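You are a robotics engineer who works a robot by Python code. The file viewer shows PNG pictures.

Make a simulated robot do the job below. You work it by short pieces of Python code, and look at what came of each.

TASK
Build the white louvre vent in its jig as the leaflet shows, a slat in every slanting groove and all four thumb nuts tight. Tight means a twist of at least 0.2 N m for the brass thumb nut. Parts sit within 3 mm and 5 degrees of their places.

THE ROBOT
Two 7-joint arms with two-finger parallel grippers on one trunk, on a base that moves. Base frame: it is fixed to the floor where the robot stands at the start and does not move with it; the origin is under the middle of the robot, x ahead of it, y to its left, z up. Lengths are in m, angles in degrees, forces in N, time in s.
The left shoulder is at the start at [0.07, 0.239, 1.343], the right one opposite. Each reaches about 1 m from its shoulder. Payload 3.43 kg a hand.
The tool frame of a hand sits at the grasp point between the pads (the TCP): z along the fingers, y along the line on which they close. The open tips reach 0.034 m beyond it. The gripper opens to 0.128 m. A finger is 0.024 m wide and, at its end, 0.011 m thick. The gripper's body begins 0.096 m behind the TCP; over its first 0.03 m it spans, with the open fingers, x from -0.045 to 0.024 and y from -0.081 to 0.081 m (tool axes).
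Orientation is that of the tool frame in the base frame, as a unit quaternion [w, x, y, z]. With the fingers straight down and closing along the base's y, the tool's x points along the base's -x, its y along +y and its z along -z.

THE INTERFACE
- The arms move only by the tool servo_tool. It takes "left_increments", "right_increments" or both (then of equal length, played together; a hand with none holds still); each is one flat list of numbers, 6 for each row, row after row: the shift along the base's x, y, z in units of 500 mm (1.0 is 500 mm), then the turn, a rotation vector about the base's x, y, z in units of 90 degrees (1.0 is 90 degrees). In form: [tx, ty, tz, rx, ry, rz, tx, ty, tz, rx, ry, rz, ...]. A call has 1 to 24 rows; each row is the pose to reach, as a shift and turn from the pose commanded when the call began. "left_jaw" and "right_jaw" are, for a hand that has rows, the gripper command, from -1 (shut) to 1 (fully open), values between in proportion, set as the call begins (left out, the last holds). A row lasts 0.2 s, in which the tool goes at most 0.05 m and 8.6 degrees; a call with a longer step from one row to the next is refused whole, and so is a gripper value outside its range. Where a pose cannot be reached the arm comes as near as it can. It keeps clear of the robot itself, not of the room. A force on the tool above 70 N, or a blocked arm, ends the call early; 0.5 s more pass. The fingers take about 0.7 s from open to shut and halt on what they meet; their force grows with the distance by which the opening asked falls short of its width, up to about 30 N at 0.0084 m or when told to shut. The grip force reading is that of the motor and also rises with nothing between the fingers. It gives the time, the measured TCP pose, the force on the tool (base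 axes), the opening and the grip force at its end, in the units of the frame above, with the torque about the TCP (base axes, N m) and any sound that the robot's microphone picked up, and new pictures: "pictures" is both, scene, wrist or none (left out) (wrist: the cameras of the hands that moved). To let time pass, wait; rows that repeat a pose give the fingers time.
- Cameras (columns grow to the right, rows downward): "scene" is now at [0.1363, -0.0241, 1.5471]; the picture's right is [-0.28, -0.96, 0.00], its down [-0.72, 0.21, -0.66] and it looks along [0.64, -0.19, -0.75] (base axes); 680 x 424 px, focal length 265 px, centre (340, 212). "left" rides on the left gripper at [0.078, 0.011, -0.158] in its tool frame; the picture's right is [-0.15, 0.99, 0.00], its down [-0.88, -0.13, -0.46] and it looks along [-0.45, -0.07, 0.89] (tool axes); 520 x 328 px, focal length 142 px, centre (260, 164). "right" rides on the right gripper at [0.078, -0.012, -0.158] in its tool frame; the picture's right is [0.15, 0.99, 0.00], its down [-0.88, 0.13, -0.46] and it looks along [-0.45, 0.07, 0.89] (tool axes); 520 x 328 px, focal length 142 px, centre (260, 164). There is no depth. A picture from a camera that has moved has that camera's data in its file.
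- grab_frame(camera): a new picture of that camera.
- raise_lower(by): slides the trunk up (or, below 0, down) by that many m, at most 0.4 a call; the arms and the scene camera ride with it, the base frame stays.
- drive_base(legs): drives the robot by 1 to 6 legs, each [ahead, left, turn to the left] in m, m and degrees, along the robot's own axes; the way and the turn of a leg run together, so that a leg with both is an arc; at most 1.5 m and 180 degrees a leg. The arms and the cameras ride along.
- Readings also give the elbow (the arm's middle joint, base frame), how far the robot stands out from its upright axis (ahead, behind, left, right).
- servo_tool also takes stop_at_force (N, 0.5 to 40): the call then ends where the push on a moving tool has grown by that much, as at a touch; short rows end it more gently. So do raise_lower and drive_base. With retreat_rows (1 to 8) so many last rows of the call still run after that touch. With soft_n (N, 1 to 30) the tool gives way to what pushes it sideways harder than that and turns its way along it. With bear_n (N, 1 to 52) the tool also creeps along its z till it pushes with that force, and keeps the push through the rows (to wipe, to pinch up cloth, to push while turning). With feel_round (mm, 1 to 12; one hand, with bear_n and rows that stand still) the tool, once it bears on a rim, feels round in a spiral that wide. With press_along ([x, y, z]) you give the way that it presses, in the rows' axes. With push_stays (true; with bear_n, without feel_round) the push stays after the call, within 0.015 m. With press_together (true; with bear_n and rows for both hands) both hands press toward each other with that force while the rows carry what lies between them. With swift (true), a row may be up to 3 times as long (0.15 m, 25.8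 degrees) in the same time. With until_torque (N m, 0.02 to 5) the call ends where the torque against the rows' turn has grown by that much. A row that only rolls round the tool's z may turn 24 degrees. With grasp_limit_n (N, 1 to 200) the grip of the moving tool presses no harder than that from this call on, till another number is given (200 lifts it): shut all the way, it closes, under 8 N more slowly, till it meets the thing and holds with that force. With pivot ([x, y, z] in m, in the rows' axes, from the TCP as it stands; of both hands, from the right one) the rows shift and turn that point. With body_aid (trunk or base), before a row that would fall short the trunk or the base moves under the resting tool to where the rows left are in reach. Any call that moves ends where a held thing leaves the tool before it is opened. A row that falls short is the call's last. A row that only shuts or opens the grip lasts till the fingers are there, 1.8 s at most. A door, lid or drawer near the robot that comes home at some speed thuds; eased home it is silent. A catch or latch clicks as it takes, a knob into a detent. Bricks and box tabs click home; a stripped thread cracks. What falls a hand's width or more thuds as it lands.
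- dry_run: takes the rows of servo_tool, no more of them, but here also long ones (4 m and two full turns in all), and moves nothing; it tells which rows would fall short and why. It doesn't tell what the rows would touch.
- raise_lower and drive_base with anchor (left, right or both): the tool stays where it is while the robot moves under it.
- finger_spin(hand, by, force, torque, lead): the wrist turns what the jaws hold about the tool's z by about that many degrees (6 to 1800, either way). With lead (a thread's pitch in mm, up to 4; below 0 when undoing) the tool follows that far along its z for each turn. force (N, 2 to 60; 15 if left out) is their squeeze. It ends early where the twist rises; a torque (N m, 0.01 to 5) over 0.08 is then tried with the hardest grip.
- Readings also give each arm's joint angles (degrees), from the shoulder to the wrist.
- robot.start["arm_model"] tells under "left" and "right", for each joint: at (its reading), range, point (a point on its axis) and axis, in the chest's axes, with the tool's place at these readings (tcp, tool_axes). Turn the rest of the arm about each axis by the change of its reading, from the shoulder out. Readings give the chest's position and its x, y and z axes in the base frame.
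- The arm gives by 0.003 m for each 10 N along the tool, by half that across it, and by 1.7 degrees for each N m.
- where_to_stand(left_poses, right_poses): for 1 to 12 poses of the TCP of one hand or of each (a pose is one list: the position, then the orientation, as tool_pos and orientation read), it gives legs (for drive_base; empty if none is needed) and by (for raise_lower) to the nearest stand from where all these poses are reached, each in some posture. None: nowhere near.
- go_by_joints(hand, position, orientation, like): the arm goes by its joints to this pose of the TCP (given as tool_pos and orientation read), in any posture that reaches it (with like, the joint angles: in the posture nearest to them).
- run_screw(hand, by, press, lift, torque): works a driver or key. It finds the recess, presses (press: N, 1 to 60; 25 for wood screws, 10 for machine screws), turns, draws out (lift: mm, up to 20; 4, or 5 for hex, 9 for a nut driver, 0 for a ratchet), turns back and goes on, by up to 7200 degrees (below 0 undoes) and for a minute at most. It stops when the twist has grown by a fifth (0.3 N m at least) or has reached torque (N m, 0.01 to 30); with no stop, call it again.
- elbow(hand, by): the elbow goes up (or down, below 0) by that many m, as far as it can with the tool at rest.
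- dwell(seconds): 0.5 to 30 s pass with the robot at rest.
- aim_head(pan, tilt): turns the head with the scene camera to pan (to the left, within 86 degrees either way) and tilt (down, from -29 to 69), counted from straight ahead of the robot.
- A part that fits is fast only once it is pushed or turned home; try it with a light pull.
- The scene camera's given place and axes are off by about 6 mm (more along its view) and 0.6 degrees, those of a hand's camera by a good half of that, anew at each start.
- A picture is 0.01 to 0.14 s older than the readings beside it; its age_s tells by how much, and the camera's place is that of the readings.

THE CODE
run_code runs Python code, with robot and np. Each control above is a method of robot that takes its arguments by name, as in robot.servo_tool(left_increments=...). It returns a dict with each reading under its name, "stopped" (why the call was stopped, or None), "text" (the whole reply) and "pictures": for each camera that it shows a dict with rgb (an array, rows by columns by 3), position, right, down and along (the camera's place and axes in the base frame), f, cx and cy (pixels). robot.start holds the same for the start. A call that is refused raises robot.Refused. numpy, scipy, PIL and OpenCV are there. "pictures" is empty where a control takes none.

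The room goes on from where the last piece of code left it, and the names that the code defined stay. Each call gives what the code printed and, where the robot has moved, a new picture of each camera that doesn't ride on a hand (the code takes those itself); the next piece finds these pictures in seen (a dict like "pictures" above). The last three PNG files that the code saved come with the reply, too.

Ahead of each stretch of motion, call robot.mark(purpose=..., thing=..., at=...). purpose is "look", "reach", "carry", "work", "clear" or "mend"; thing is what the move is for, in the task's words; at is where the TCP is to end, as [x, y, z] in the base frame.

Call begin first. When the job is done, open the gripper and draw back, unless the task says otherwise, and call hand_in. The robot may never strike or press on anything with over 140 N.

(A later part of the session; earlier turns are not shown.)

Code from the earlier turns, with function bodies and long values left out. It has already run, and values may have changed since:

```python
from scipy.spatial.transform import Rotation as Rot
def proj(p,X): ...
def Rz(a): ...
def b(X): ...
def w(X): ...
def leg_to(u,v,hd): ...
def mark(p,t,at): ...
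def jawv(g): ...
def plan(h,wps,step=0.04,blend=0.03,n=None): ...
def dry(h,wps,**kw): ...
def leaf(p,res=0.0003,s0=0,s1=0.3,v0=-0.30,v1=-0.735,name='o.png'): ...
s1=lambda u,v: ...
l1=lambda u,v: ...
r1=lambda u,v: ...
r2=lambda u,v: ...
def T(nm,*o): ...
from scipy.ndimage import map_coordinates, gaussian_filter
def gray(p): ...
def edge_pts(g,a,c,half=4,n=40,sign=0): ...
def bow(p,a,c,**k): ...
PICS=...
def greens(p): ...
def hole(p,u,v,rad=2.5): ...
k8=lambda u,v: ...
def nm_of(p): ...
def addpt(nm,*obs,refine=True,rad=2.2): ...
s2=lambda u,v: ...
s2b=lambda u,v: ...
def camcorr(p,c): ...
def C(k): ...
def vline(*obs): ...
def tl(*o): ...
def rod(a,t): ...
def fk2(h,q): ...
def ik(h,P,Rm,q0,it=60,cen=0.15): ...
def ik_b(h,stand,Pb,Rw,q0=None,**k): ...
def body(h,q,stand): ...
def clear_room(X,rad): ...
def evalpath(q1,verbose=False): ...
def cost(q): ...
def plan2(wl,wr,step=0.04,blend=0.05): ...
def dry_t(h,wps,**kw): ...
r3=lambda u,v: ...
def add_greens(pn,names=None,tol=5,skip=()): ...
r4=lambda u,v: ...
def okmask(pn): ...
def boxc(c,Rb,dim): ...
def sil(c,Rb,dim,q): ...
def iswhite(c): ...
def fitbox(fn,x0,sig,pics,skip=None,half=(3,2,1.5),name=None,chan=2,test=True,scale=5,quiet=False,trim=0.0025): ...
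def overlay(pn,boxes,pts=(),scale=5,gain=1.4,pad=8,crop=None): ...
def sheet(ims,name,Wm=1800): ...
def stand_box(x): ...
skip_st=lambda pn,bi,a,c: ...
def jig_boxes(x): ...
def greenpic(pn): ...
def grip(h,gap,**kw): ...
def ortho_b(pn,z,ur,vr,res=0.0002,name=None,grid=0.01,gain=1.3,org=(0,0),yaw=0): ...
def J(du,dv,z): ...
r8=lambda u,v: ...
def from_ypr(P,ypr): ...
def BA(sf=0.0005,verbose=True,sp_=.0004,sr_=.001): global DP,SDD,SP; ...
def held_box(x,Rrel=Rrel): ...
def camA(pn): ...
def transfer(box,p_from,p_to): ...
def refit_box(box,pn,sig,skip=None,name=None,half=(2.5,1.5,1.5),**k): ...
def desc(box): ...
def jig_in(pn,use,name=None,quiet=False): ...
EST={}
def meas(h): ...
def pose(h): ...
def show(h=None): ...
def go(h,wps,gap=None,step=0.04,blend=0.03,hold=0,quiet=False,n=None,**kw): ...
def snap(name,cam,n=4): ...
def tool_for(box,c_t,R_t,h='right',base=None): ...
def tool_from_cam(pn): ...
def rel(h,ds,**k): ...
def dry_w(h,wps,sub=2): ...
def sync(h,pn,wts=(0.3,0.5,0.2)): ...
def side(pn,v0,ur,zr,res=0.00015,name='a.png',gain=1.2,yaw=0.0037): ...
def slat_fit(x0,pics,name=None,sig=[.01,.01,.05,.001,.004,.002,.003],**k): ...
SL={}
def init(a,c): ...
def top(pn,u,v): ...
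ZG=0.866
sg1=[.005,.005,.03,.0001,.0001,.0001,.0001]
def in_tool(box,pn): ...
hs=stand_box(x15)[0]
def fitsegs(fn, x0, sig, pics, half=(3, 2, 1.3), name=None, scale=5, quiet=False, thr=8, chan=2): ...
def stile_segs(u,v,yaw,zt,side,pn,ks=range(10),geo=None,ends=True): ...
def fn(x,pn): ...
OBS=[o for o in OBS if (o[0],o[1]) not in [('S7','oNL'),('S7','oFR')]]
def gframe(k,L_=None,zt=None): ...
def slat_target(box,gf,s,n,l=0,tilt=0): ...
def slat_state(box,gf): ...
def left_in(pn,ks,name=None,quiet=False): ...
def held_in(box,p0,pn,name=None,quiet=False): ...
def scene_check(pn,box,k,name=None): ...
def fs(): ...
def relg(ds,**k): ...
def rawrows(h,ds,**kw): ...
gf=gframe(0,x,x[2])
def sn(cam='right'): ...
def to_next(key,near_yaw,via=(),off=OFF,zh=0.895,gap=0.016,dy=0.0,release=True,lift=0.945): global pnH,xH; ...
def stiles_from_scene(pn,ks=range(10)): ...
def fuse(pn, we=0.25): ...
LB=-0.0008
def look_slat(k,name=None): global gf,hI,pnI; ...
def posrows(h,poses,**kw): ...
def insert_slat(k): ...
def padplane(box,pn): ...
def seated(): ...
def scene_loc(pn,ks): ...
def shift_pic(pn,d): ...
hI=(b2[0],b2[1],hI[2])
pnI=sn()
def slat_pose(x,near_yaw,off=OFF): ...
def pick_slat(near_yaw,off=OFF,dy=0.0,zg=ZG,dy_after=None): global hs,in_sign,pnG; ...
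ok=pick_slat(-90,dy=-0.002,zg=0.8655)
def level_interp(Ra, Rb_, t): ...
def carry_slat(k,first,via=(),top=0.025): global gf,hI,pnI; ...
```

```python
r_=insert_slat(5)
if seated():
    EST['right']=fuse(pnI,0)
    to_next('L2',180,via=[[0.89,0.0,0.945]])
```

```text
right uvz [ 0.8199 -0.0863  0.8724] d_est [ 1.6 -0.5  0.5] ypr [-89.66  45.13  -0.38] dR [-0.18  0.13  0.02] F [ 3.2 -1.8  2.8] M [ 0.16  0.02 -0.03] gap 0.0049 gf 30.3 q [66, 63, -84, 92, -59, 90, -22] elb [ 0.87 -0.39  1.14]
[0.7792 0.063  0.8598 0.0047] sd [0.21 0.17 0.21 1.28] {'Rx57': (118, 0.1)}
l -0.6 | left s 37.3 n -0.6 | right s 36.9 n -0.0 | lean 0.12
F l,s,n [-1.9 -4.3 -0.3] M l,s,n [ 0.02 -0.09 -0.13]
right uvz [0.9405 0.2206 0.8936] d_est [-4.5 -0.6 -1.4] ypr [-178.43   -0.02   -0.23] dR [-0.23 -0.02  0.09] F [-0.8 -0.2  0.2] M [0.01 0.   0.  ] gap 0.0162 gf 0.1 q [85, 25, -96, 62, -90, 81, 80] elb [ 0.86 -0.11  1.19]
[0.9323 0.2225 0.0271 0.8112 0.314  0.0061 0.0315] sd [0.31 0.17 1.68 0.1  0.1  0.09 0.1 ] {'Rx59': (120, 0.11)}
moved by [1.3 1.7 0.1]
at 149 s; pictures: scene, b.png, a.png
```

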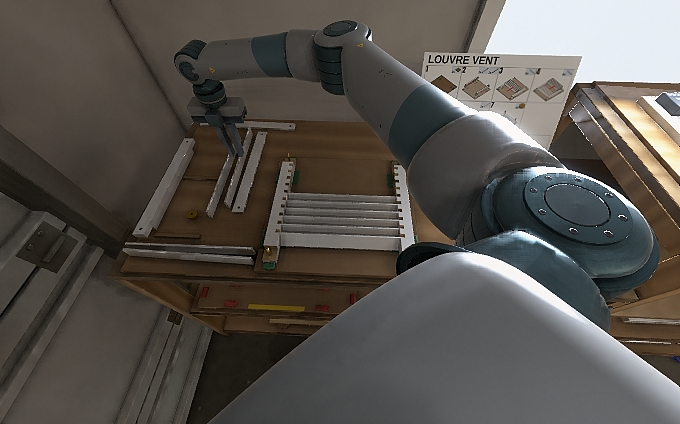

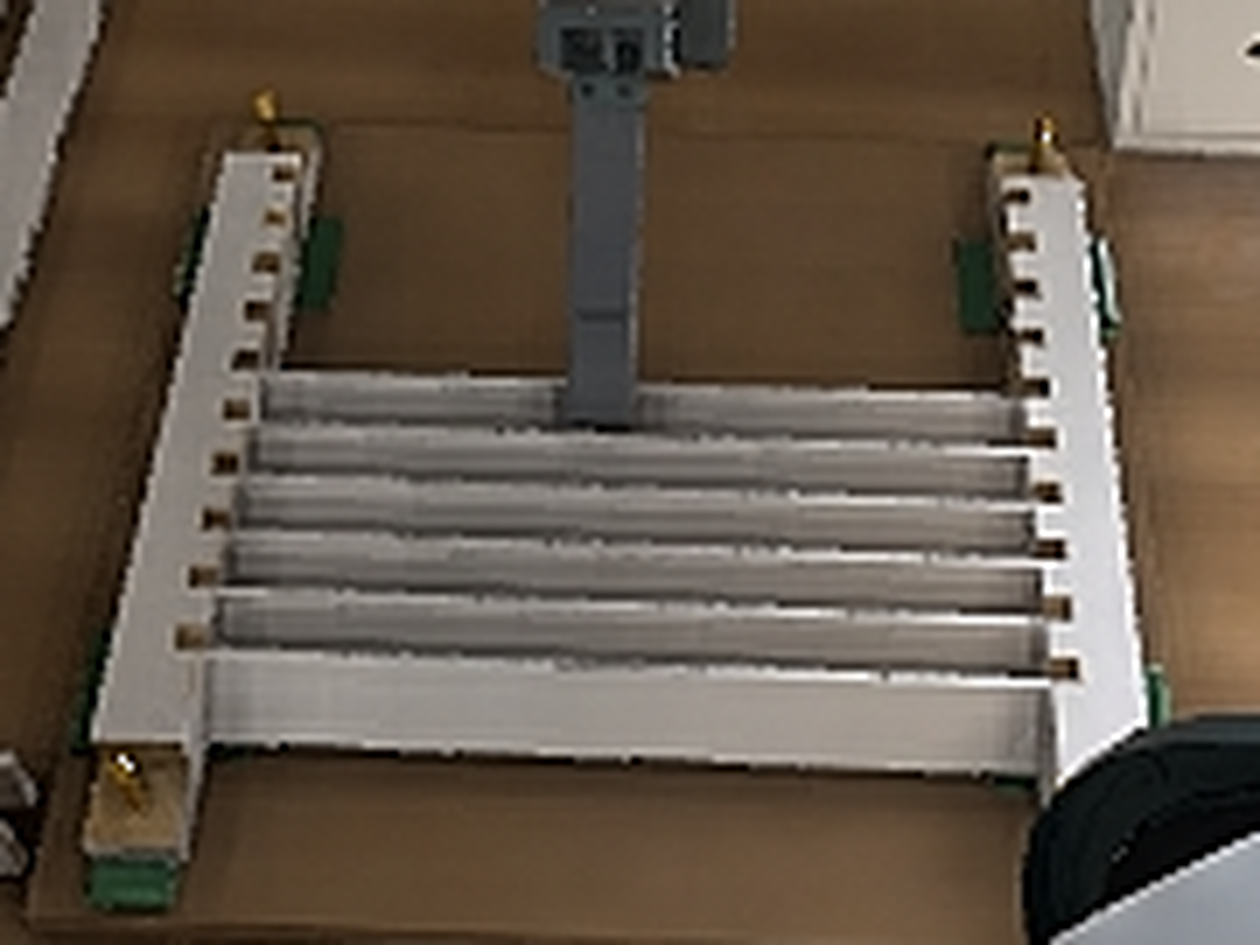

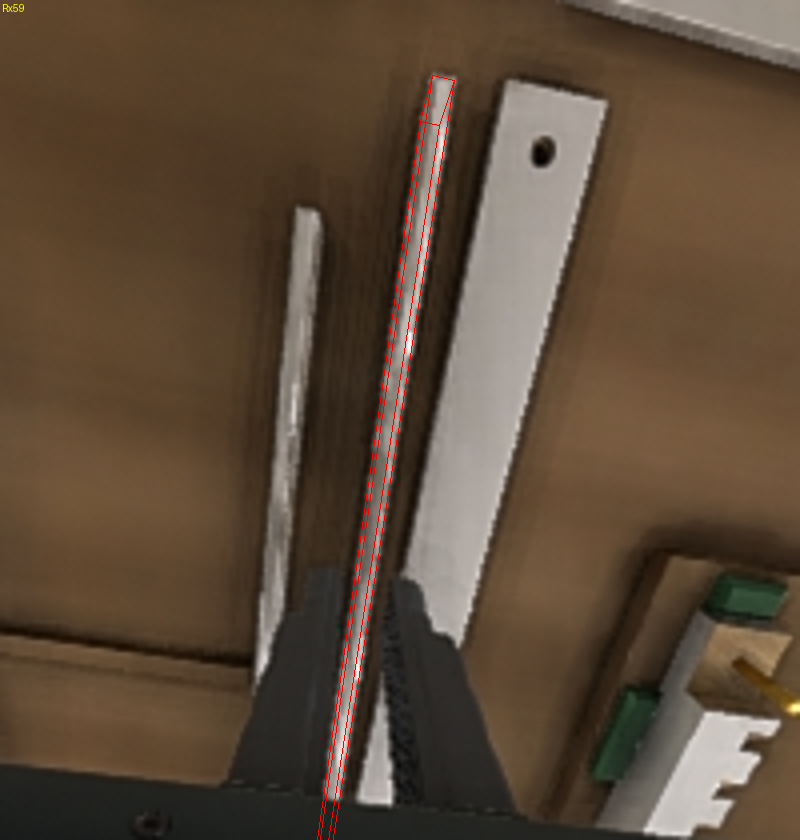

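```python
pnL2=pnH
u_,v_=hole(PICS[pnH][0],170+542/4,151/4,4.5); OBS.append([pnH,'sAf',u_,v_])
if pick_slat(180): carry_slat(6,[0,-0.01,0.088],top=0.035)
```

```text
right uvz [0.9462 0.2212 0.8648] d_est [-0.1 -1.2 -1.2] ypr [-178.31   -0.02   -0.23] dR [-0.23 -0.02  0.13] F [-0.4  0.1 -0.1] M [ 0.01  0.02 -0.01] gap 0.0048 gf 29.9 q [83, 24, -96, 59, -91, 79, 78] elb [ 0.85 -0.1   1.17]
[-0.0001 -0.0003  0.      0.0001 -0.     -0.0019] sd [0.2  0.22 0.1  0.99 0.1  1.73] {'Rx60': (87, 0.11)}
in tool [-0.0141  0.      0.0383] [ 0.   -0.01  0.11]
right uvz [ 0.8757 -0.088   0.9078] d_est [-0.7 -2.2  0. ] ypr [-89.38  45.39  -0.43] dR [-0.08  0.4   0.15] F [ 0.4  0.1 -0.6] M [ 0.03 -0.03  0.04] gap 0.0048 gf 29.4 q [71, 61, -84, 82, -57, 98, -26] elb [ 0.88 -0.38  1.15]
[0.7784 0.0638 0.8602 0.0051] sd [0.14 0.12 0.2  0.73] {'Rx61': (226, 0.11)}
l -0.7 | left s -10.8 n 4.0 | right s -11.5 n 3.1 | lean 0.40
F l,s,n [ 0.1  0.2 -0.7] M l,s,n [-0.03 -0.05  0.  ]
at 156 s; pictures: scene, c.png, a.png
```

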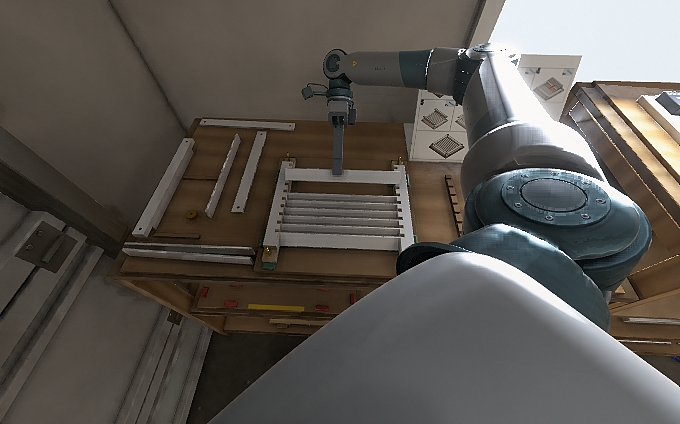

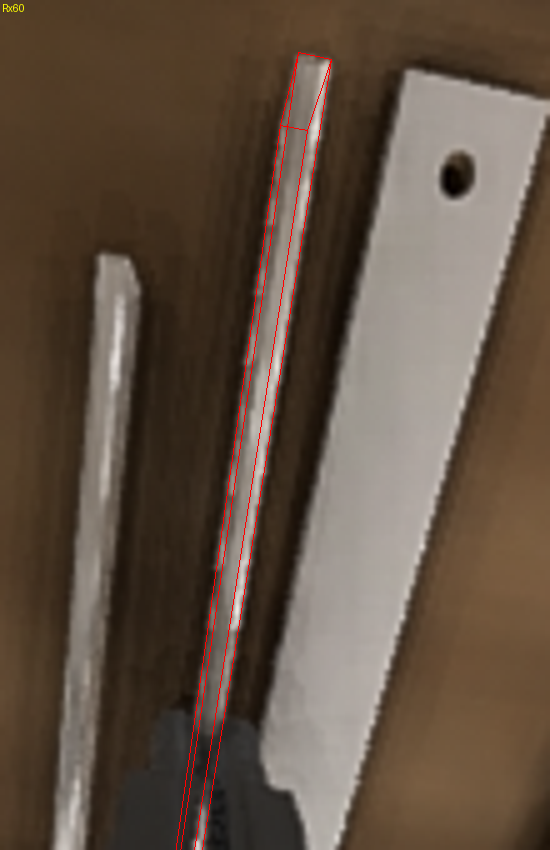

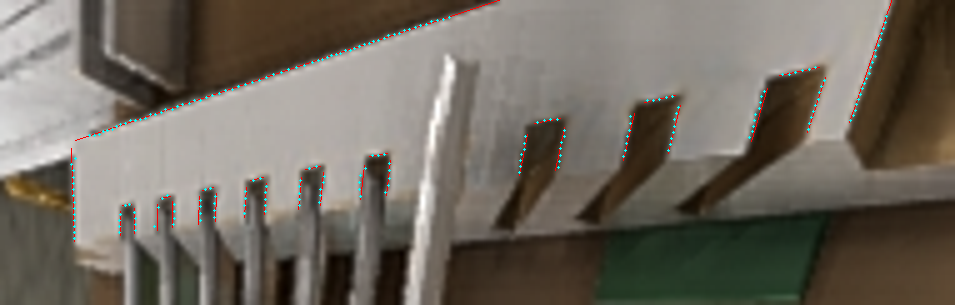

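```python
r_=insert_slat(6)
if seated():
    EST['right']=fuse(pnI,0)
    to_next('L3',180,via=[[0.90,0.02,0.945]])
```

```text
right uvz [ 0.8441 -0.086   0.8715] d_est [1.5 1.  1.1] ypr [-89.87  45.13  -0.3 ] dR [-0.19  0.13 -0.15] F [0.9 1.4 4.6] M [-0.16  0.06  0.31] gap 0.0048 gf 29.8 q [68, 61, -86, 86, -58, 92, -25] elb [ 0.87 -0.38  1.14]
[0.7783 0.0652 0.8582 0.004 ] sd [0.25 0.17 0.22 1.21] {'Rx62': (132, 0.11)}
l -0.3 | left s 37.2 n -0.8 | right s 36.6 n 0.4 | lean 0.12
F l,s,n [ 1.4 -3.9  2.6] M l,s,n [ 0.06 -0.11  0.33]
right uvz [0.9102 0.2549 0.8942] d_est [-0.6 -2.3 -0.8] ypr [-179.8    -0.13   -0.22] dR [-0.22 -0.13 -0.16] F [-0.3  0.4  0.3] M [ 0.01  0.   -0.01] gap 0.0161 gf 0.0 q [86, 21, -99, 60, -89, 80, 84] elb [ 0.84 -0.07  1.19]
[0.897  0.2564 0.0072 0.8112 0.314  0.0061 0.0315] sd [0.31 0.21 1.98 0.1  0.1  0.09 0.1 ] {'Rx64': (109, 0.11)}
moved by [ 0.2 -0.6  0.1]
at 165 s; pictures: scene, b.png, a.png
```

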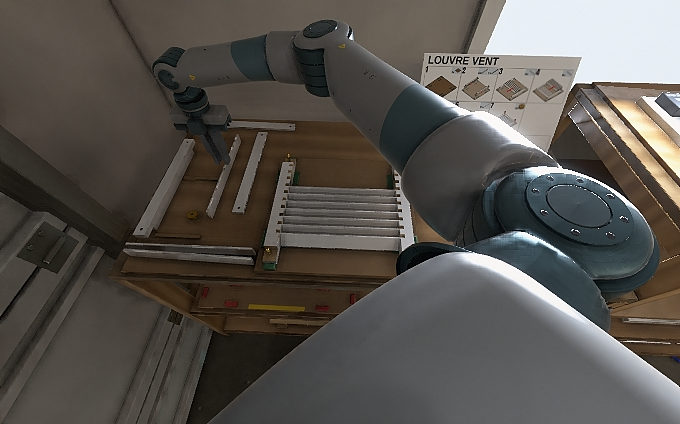

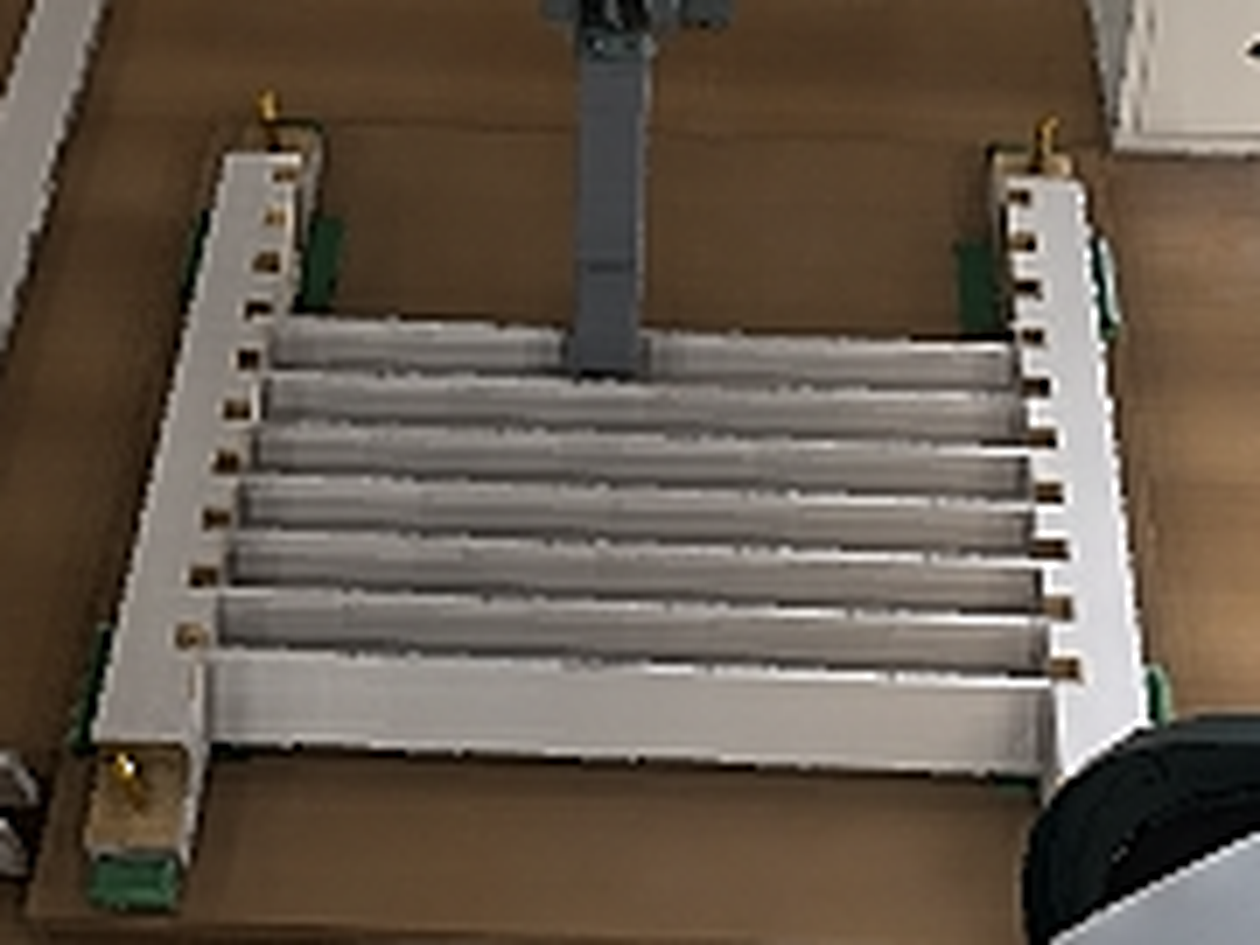

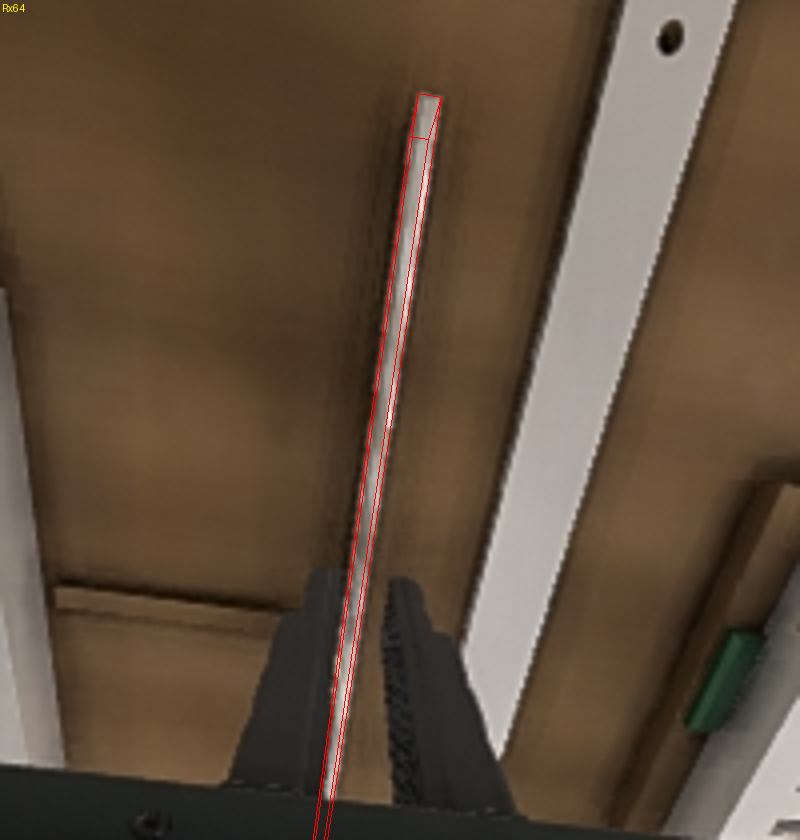

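```python
if pick_slat(180): carry_slat(7,[0,-0.01,0.088],top=0.035)
```

```text
right uvz [0.9125 0.2556 0.8653] d_est [ 1.6 -0.5 -0.7] ypr [-179.81   -0.24   -0.22] dR [-0.22 -0.24 -0.22] F [-0.2  0.3  0.3] M [ 0.06 -0.04  0.03] gap 0.005 gf 29.8 q [84, 20, -99, 58, -90, 77, 83] elb [ 0.83 -0.07  1.18]
[ 0.      0.0002  0.      0.0002 -0.      0.0013] sd [0.18 0.23 0.1  0.99 0.1  1.81] {'Rx65': (86, 0.2)}
in tool [-0.014  -0.0005  0.039 ] [ 0.01 -0.24 -0.08]
right uvz [ 0.9041 -0.0878  0.9059] d_est [ 1.8 -1.8 -2. ] ypr [-89.99  45.26   0.19] dR [0.08 0.27 0.02] F [0.8 0.2 0. ] M [-0.02 -0.02  0.04] gap 0.005 gf 30.7 q [73, 59, -86, 75, -57, 100, -31] elb [ 0.88 -0.36  1.16]
[0.7787 0.0641 0.8586 0.0051] sd [0.2  0.14 0.24 0.87] {'Rx66': (218, 0.12)}
l -0.9 | left s -11.7 n 1.6 | right s -12.2 n 1.3 | lean 0.26
F l,s,n [ 0.2 -0.6 -0.6] M l,s,n [-0.02 -0.02  0.04]
at 173 s; pictures: scene, c.png, a.png
```

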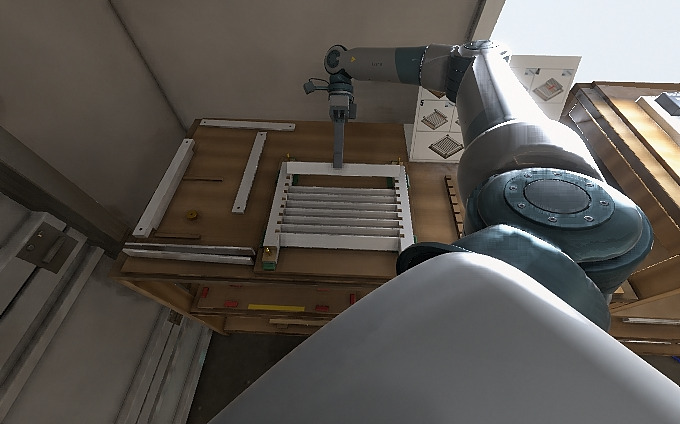

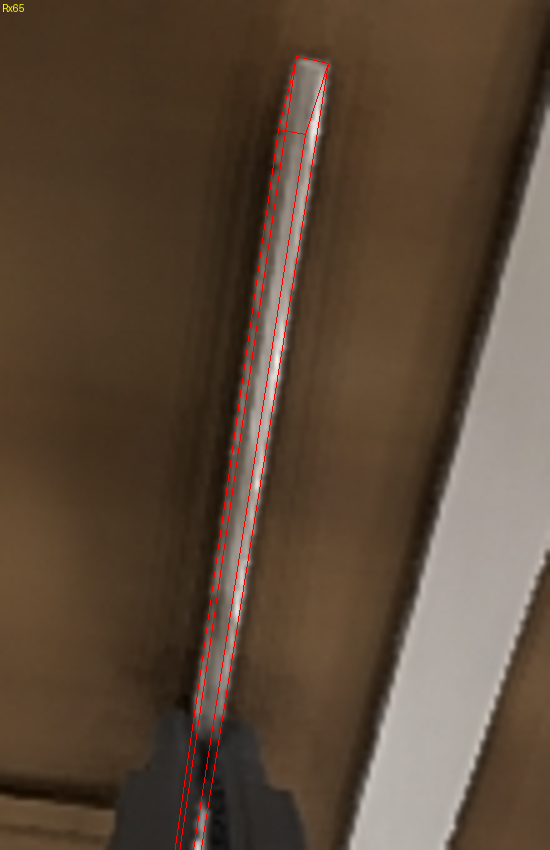

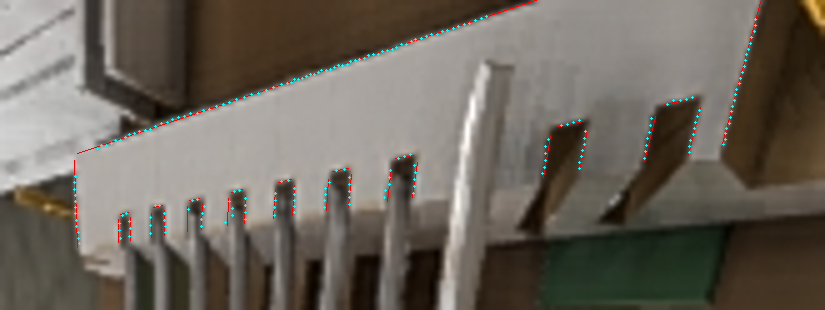

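```python
r_=insert_slat(7)
if seated():
    EST['right']=fuse(pnI,0)
    to_next('N1',-90,via=[[0.82,0.02,0.95]],gap=0.012,zh=0.888,dy=-0.001)
    x2=slat_fit(SL['N2'],[pnH],sig=sg1); print(xH[:3],x2[:3])
    sheet([overlay(pnH,[stand_box(xH)[0],stand_box(x2)[0]],scale=7,gain=1.4,crop=(220,0,350,200))],'a.png')
```

```text
right uvz [ 0.8686 -0.0866  0.8714] d_est [ 0.4 -0.3  2.3] ypr [-89.79  45.22  -0.07] dR [-0.16  0.22  0.24] F [1.7 0.7 1.3] M [-0.24 -0.06  0.16] gap 0.005 gf 30.8 q [69, 60, -87, 81, -58, 94, -28] elb [ 0.87 -0.37  1.14]
[0.7787 0.0644 0.8594 0.004 ] sd [0.19 0.15 0.19 1.17] {'Rx67': (149, 0.11)}
l 0.1 | left s 37.0 n 0.4 | right s 37.2 n 0.5 | lean 0.21
F l,s,n [ 0.7 -2.1 -0.3] M l,s,n [-0.06  0.06  0.29]
right uvz [0.6146 0.278  0.8849] d_est [-2.7 -0.5 -3.1] ypr [-91.12  -0.49   0.02] dR [ 0.02 -0.49  0.36] F [-0.2 -0.3  0.8] M [-0.    0.04 -0.02] gap 0.0118 gf 0.2 q [85, 9, -99, 93, -96, 80, 40] elb [ 0.79 -0.    1.19]
[0.618  0.2629 1.5452 0.8112 0.314  0.0061 0.0315] sd [0.26 0.24 2.4  0.1  0.1  0.09 0.1 ] {'Rx69': (92, 0.12)}
moved by [ 0.1 -1.5  0. ]
[0.6388 0.2656 1.5761 0.8112 0.314  0.0061 0.0315] sd [0.3  0.23 2.63 0.1  0.1  0.09 0.1 ] {'Rx69': (90, 0.11)}
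[0.618  0.2629 1.5452] [0.6388 0.2656 1.5761]
at 182 s; pictures: scene, b.png, a.png
```

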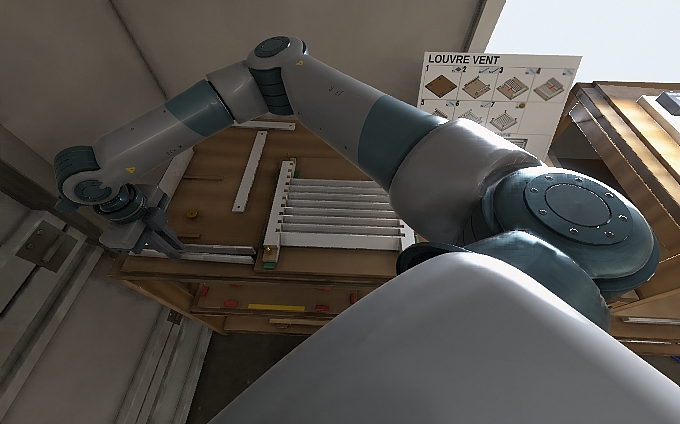

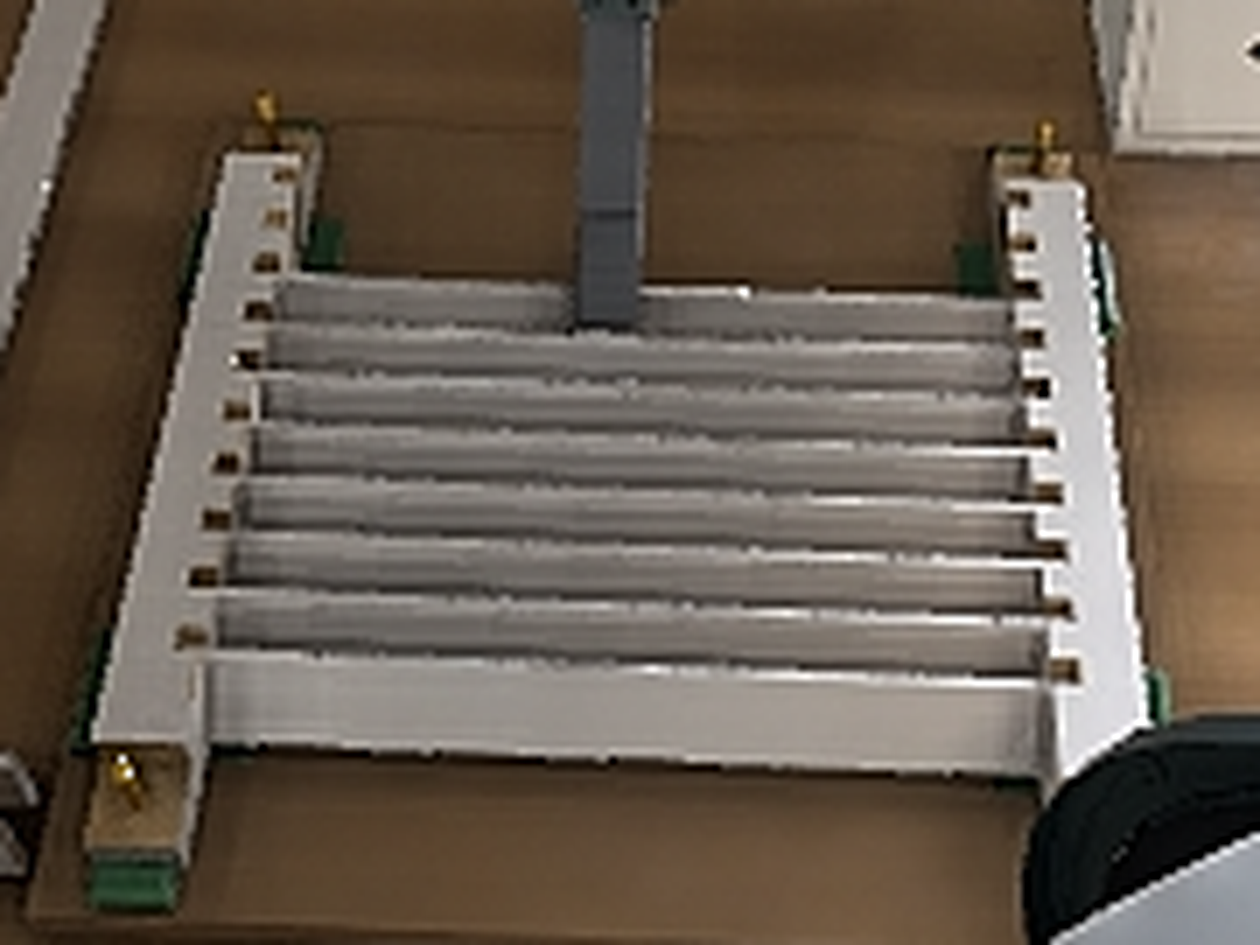

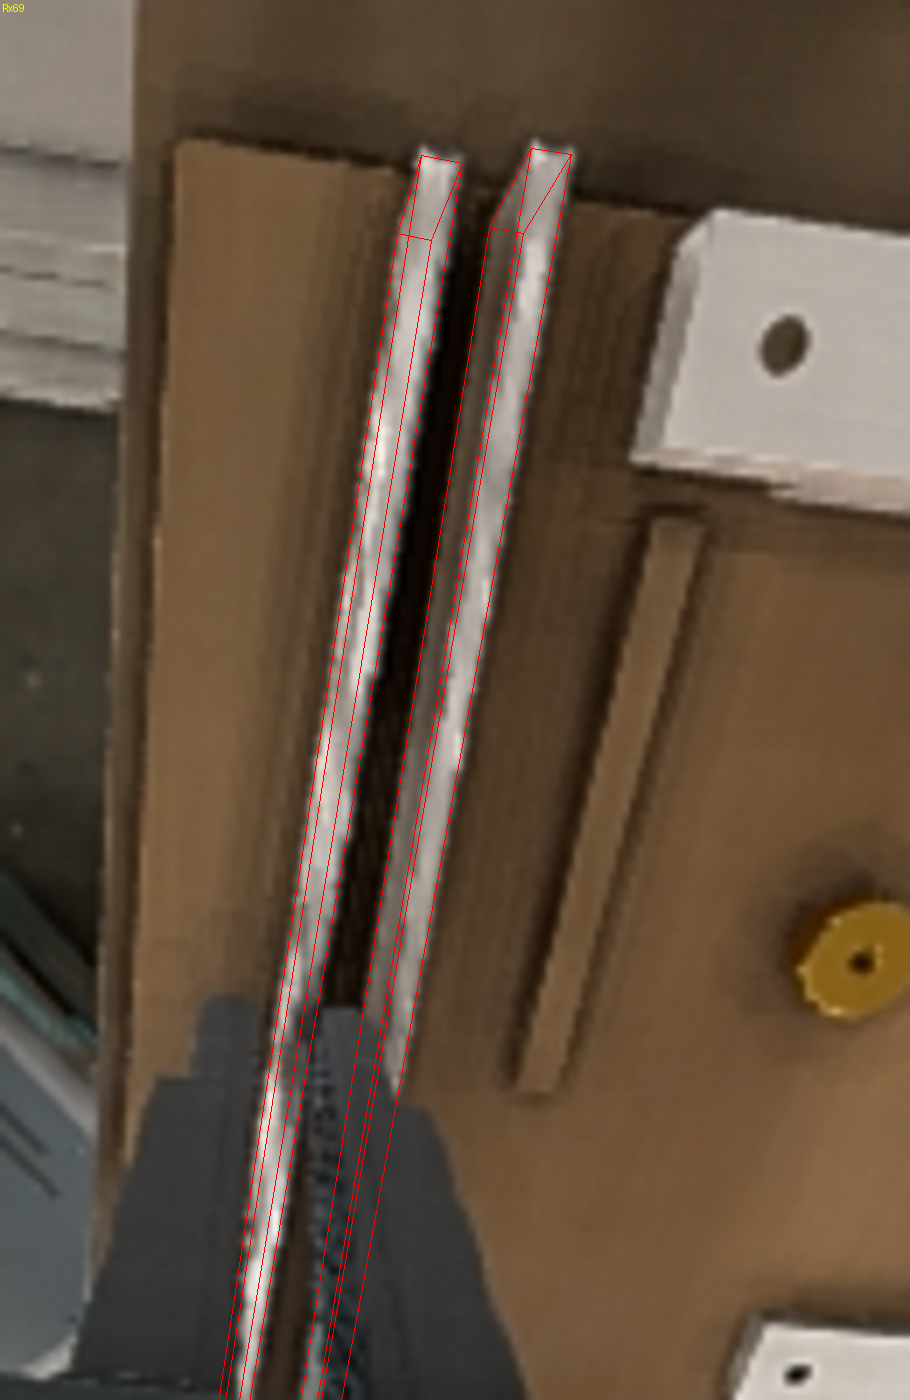

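```python
SL['N2']=x2; u_,v_=hole(PICS[pnH][0],220+784/7,345/7,6); OBS.append([pnH,'rLn',u_,v_]); u_,v_=hole(PICS[pnH][0],220+862/7,963/7,2.8); OBS.append([pnH,'nL',u_,v_])
EST['right']=tool_from_cam(pnH); c,Rm=slat_pose(xH,-90); c=c+(0.0004-0.0013)*b(Rm[:,1])[:2]
print(b(EST['right'][0]),c)
mark('reach','slat',[*c,ZG])
go('right',[([*c,0.8825],Rm)],n=2,hold=1)
pnH=sn(); xH=slat_fit(xH,[pnH],sig=sg1); c_,R_=in_tool(stand_box(xH)[0],pnH); yy=c_[1]-c_[0]*R_[1,0]/R_[0,0]+(0.034-c_[2])*R_[1,2]/R_[2,2]; print('slat at tip level, tool y',yy,c_)
```

```text
[0.6163 0.2778 0.8853] [0.6175 0.2769]
right uvz [0.6163 0.2771 0.8839] d_est [-1.2  0.2  1.4] ypr [-91.69   0.08  -0.08] dR [-0.08  0.08 -0.22] F [-0.7  0.1 -0.2] M [ 0.    0.   -0.03] gap 0.0118 gf 0.0 q [85, 10, -99, 93, -96, 80, 40] elb [ 0.8  -0.01  1.18]
[0.6175 0.2637 1.5415 0.8112 0.314  0.0061 0.0315] sd [0.26 0.25 2.29 0.1  0.1  0.09 0.1 ] {'Rx70': (94, 0.18)}
slat at tip level, tool y 0.001559830100618492 [-0.0128  0.0016  0.0567]
at 182 s; pictures: scene
```

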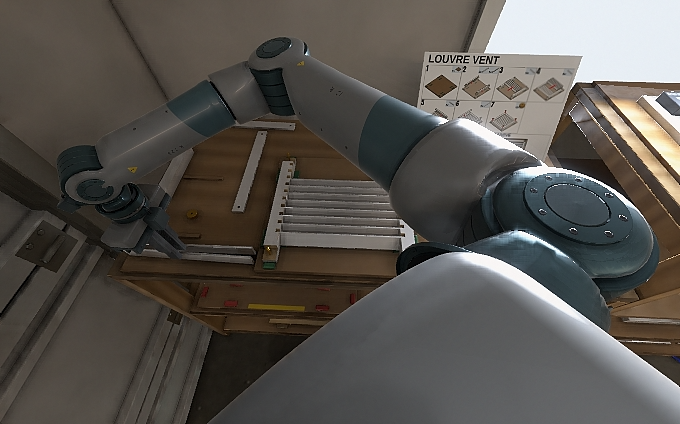

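```python
if pick_slat(-90,dy=-0.0016): carry_slat(8,[0,0,0.09],top=0.035)
```

```text
right uvz [0.6166 0.2785 0.8665] d_est [-0.1  0.7  0.5] ypr [-91.85   0.18   0.32] dR [ 0.32  0.18 -0.17] F [ 0.2  0.7 -0.1] M [-0.04  0.02  0.03] gap 0.0047 gf 30.5 q [84, 10, -100, 92, -97, 79, 40] elb [ 0.79 -0.01  1.17]
[-0.002  -0.0001 -0.     -0.0002  0.      0.0023] sd [0.23 0.23 0.1  0.99 0.1  1.9 ] {'Rx71': (85, 0.21)}
in tool [-0.016  -0.0002  0.0395] [-0.01 -0.31 -0.13]
right uvz [ 0.9287 -0.0852  0.908 ] d_est [ 1.3 -1.3 -0.4] ypr [-89.99  44.9    0.2 ] dR [ 0.09 -0.11  0.11] F [ 0.4 -1.3  0. ] M [ 0.01 -0.01 -0.01] gap 0.0047 gf 30.0 q [73, 57, -85, 68, -58, 103, -34] elb [ 0.88 -0.34  1.15]
[0.779  0.0638 0.8603 0.0055] sd [0.26 0.16 0.27 0.88] {'Rx72': (220, 0.11)}
l -0.0 | left s -11.5 n 0.0 | right s -11.7 n -0.0 | lean -0.10
F l,s,n [-1.3 -0.3 -0.3] M l,s,n [-0.01 -0.   -0.01]
at 188 s; pictures: scene, c.png, a.png
```

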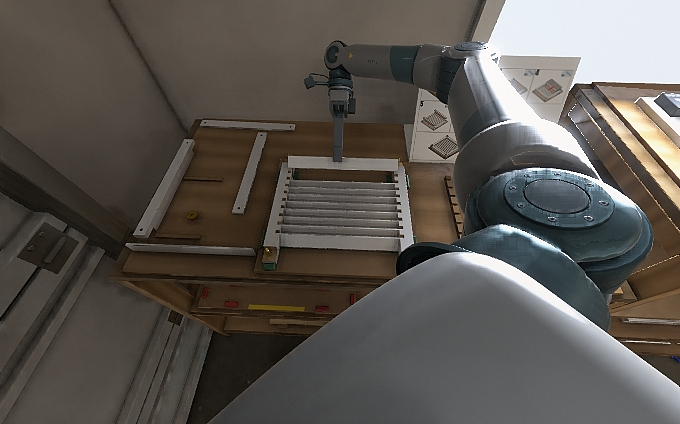

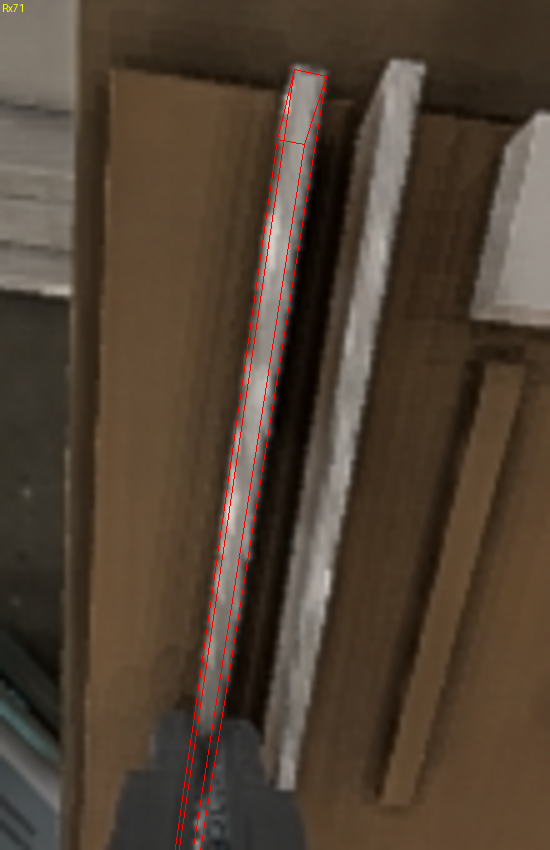

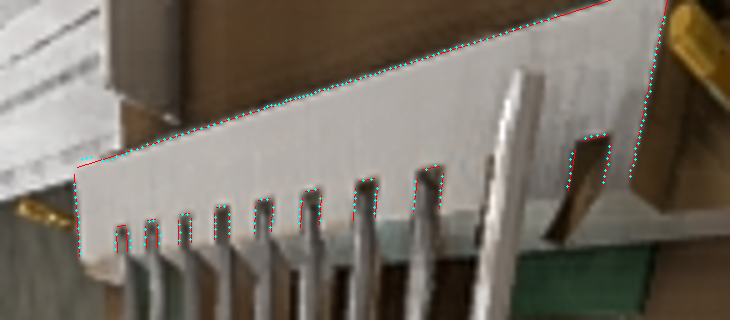

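```python
def end_profile(pn,box):
    c,Rb,dim=box; P,Rm=tool_from_cam(pn); ax=Rb[:,0]*np.sign(Rb[:,0]@b(Rm[:,0])); up=Rb[:,2]*np.sign(-Rb[:,2]@b(Rm[:,2])); q=C(pn); t=np.arange(-0.004,0.0041,0.0005); pr=0
    for y in(-0.001,0,0.001):
        uv=proj(q,w(c+up*dim[2]/2+Rb[:,1]*y+ax*(dim[0]/2+t[:,None]))); pr=pr+map_coordinates(np.asarray(q['rgb'])[...,2],[uv[:,1]-0.5,uv[:,0]-0.5],order=1)/3
    mid=(pr[:3].mean()+pr[-3:].mean())/2; i=np.where(pr>mid)[0][-1]; e=t[i]+0.0005*(pr[i]-mid)/(pr[i]-pr[i+1]); print(np.round(pr).astype(int),'end offset mm',round(e*1000,2)); return e,ax
e,ax=end_profile(pnG,hs)
hs=(hs[0]+ax*e,hs[1],hs[2]); look_slat(8)
```

```text
[126 127 128 129 129 130 128 120  91  72  50  36  34  35  36  38  38] end offset mm 0.23
[0.779  0.0638 0.8602 0.0056] sd [0.25 0.15 0.26 0.88] {'Rx73': (220, 0.1)}
l 0.2 | left s -11.5 n 0.0 | right s -11.7 n 0.0 | lean -0.10
F l,s,n [-1.3 -0.3 -0.3] M l,s,n [-0.01 -0.   -0.01]
at 188 s; pictures: none, as the robot has not moved
```

```python
r_=insert_slat(8)
if seated():
    EST['right']=fuse(pnI,0)
    to_next('N2',-90,via=[[0.83,0.02,0.955]])
```

```text
right uvz [ 0.8934 -0.086   0.8724] d_est [-0.4 -0.8  1. ] ypr [-89.99  44.9    0.2 ] dR [-0.02 -0.1   0.02] F [ 2.5 -0.8 -0.4] M [ 0.23 -0.   -0.16] gap 0.0047 gf 29.7 q [70, 58, -88, 75, -58, 96, -32] elb [ 0.88 -0.36  1.15]
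[0.7783 0.0641 0.8596 0.0045] sd [0.22 0.15 0.2  1.09] {'Rx74': (159, 0.17)}
l -1.8 | left s 37.1 n 0.4 | right s 37.7 n 0.0 | lean -0.11
F l,s,n [-0.8 -1.5 -2.1] M l,s,n [-0.   -0.05 -0.28]
right uvz [0.6361 0.2822 0.8951] d_est [-2.6  2.6  0.1] ypr [-89.5    0.09   0.08] dR [0.08 0.09 0.19] F [-0.8  0.6 -0.4] M [-0.03 -0.02 -0.01] gap 0.0159 gf 0.0 q [85, 11, -98, 91, -95, 82, 35] elb [ 0.8  -0.01  1.19]
[0.6383 0.2662 1.574  0.8112 0.314  0.0061 0.0315] sd [0.18 0.32 1.72 0.1  0.1  0.09 0.1 ] {'Rx76': (117, 0.11)}
moved by [-0.4  0.5 -0.1]
at 197 s; pictures: scene, b.png, a.png
```

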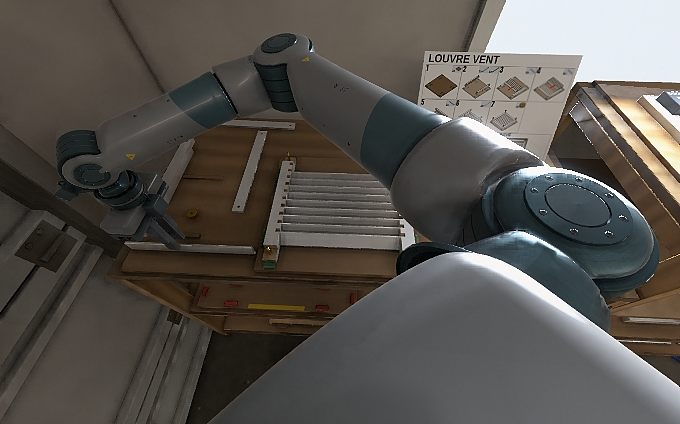

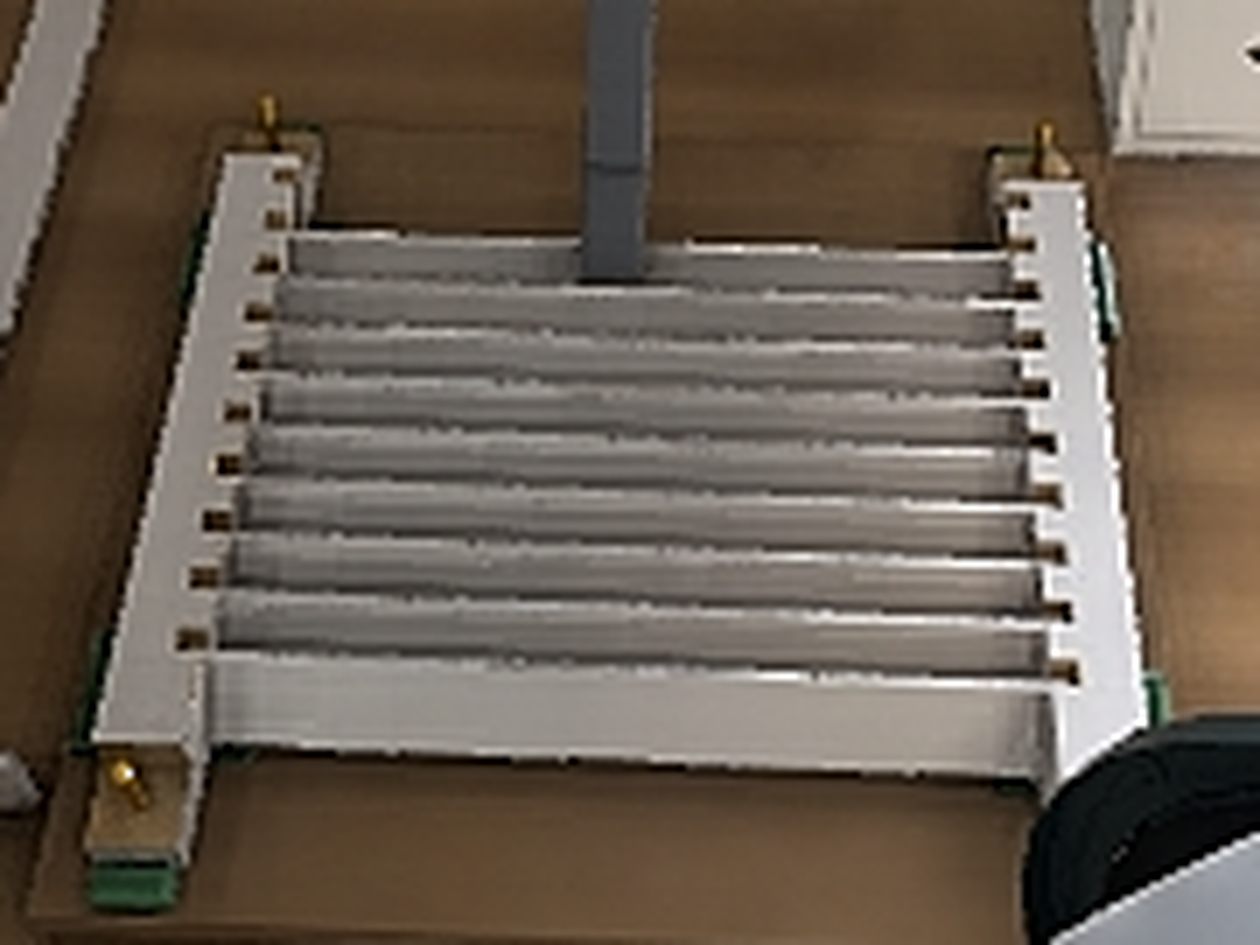

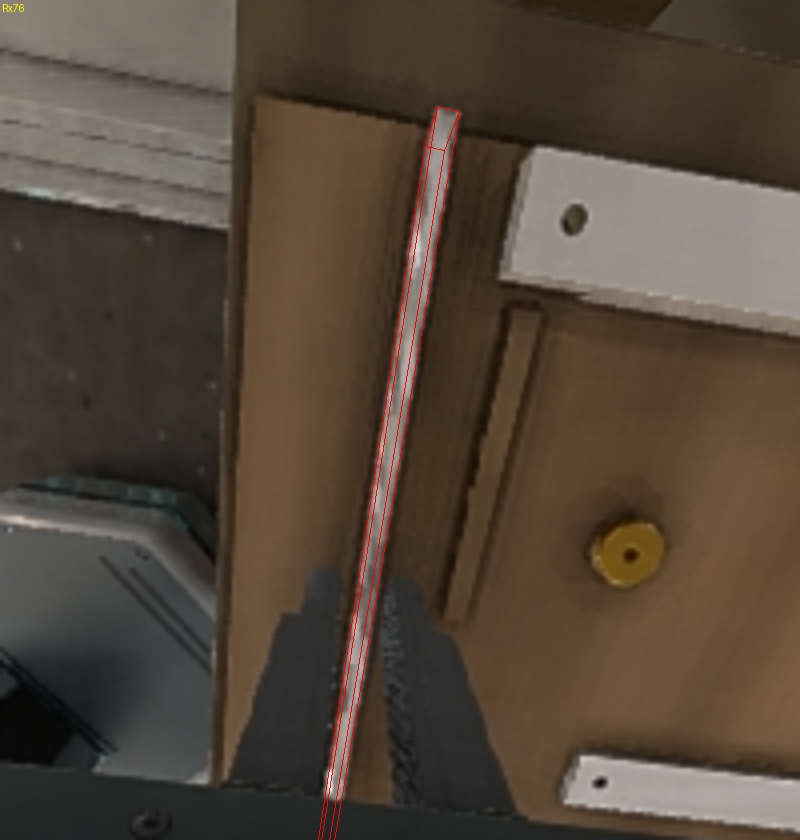

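```python
for nm,(u_,v_,r__) in dict(rLn=(574,218,4.5),nL=(630,555,2.4),sAn=(600,783,2.6)).items(): OBS.append([pnH,nm,*hole(PICS[pnH][0],170+u_/4,v_/4,r__)])
if pick_slat(-90):
    e,ax=end_profile(pnG,hs); hs=(hs[0]+ax*e,hs[1],hs[2]); carry_slat(9,[0,0,0.09],top=0.035)
```

```text
right uvz [0.6404 0.2794 0.8651] d_est [ 1.7 -0.8 -0.9] ypr [-89.99   0.31  -0.18] dR [-0.18  0.31 -0.17] F [ 0.6 -0.3  0.3] M [0.02 0.   0.02] gap 0.0047 gf 30.5 q [83, 11, -99, 90, -97, 80, 35] elb [ 0.8  -0.01  1.16]
[ 0.0004  0.0002  0.      0.0001 -0.      0.0002] sd [0.18 0.22 0.1  0.99 0.1  1.78] {'Rx77': (86, 0.12)}
in tool [-0.0136 -0.0005  0.0389] [ 0.01  0.18 -0.01]
[105 102 101  98  96  95  95  91  75  57  49  35  32  32  33  34  35] end offset mm 0.17
right uvz [ 0.9546 -0.0862  0.9062] d_est [ 2.4 -0.2 -1.5] ypr [-89.41  44.69  -0.55] dR [ 0.01 -0.3   0.09] F [0.5 0.1 0.3] M [-0.02 -0.01 -0.01] gap 0.0047 gf 30.5 q [74, 54, -85, 60, -60, 106, -38] elb [ 0.88 -0.32  1.15]
[0.7783 0.0628 0.8602 0.005 ] sd [0.36 0.18 0.3  0.94] {'Rx78': (202, 0.11)}
l -0.1 | left s -11.9 n -0.8 | right s -12.7 n -0.8 | lean -0.30
F l,s,n [ 0.1 -0.6 -0.1] M l,s,n [-0.01  0.02  0.01]
at 204 s; pictures: scene, c.png, a.png
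```

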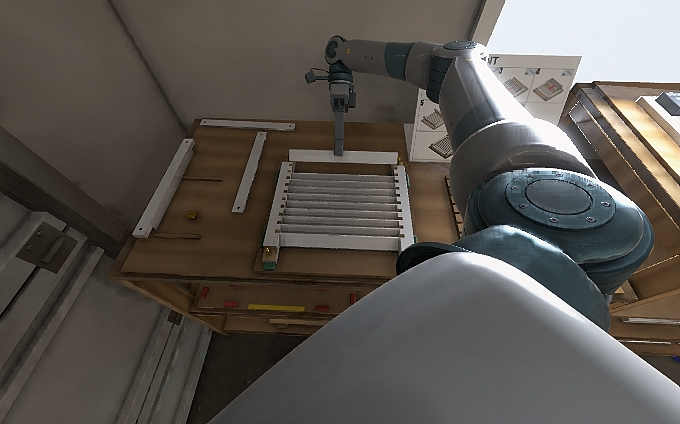

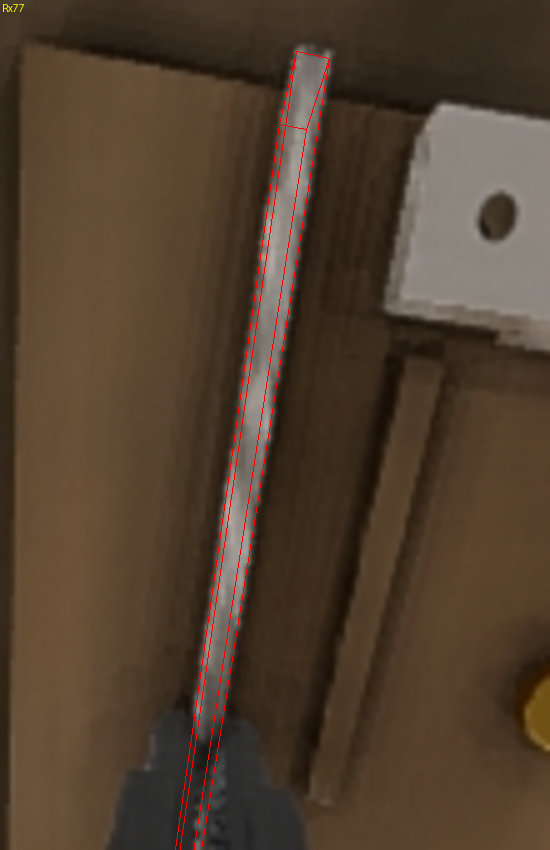

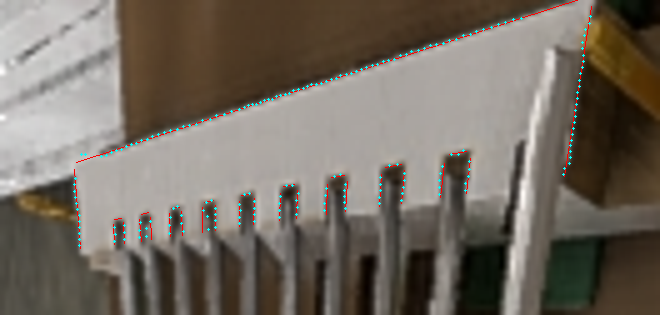

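```python
r_=insert_slat(9); print(seated())
```

```text
right uvz [ 0.9179 -0.0874  0.8731] d_est [0.2 0.5 2.3] ypr [-89.39  45.03  -0.41] dR [0.06 0.04 0.13] F [5.9 0.4 1.5] M [-0.08 -0.09  0.06] gap 0.0047 gf 29.6 q [70, 56, -87, 68, -58, 100, -36] elb [ 0.88 -0.34  1.14]
[0.779  0.0652 0.859  0.0041] sd [0.34 0.18 0.25 1.06] {'Rx79': (160, 0.19)}
l -0.8 | left s 36.6 n 0.8 | right s 37.5 n 0.1 | lean 0.03
F l,s,n [ 0.3 -5.2 -3.1] M l,s,n [-0.09  0.01  0.1 ]
True
at 208 s; pictures: scene, b.png
```

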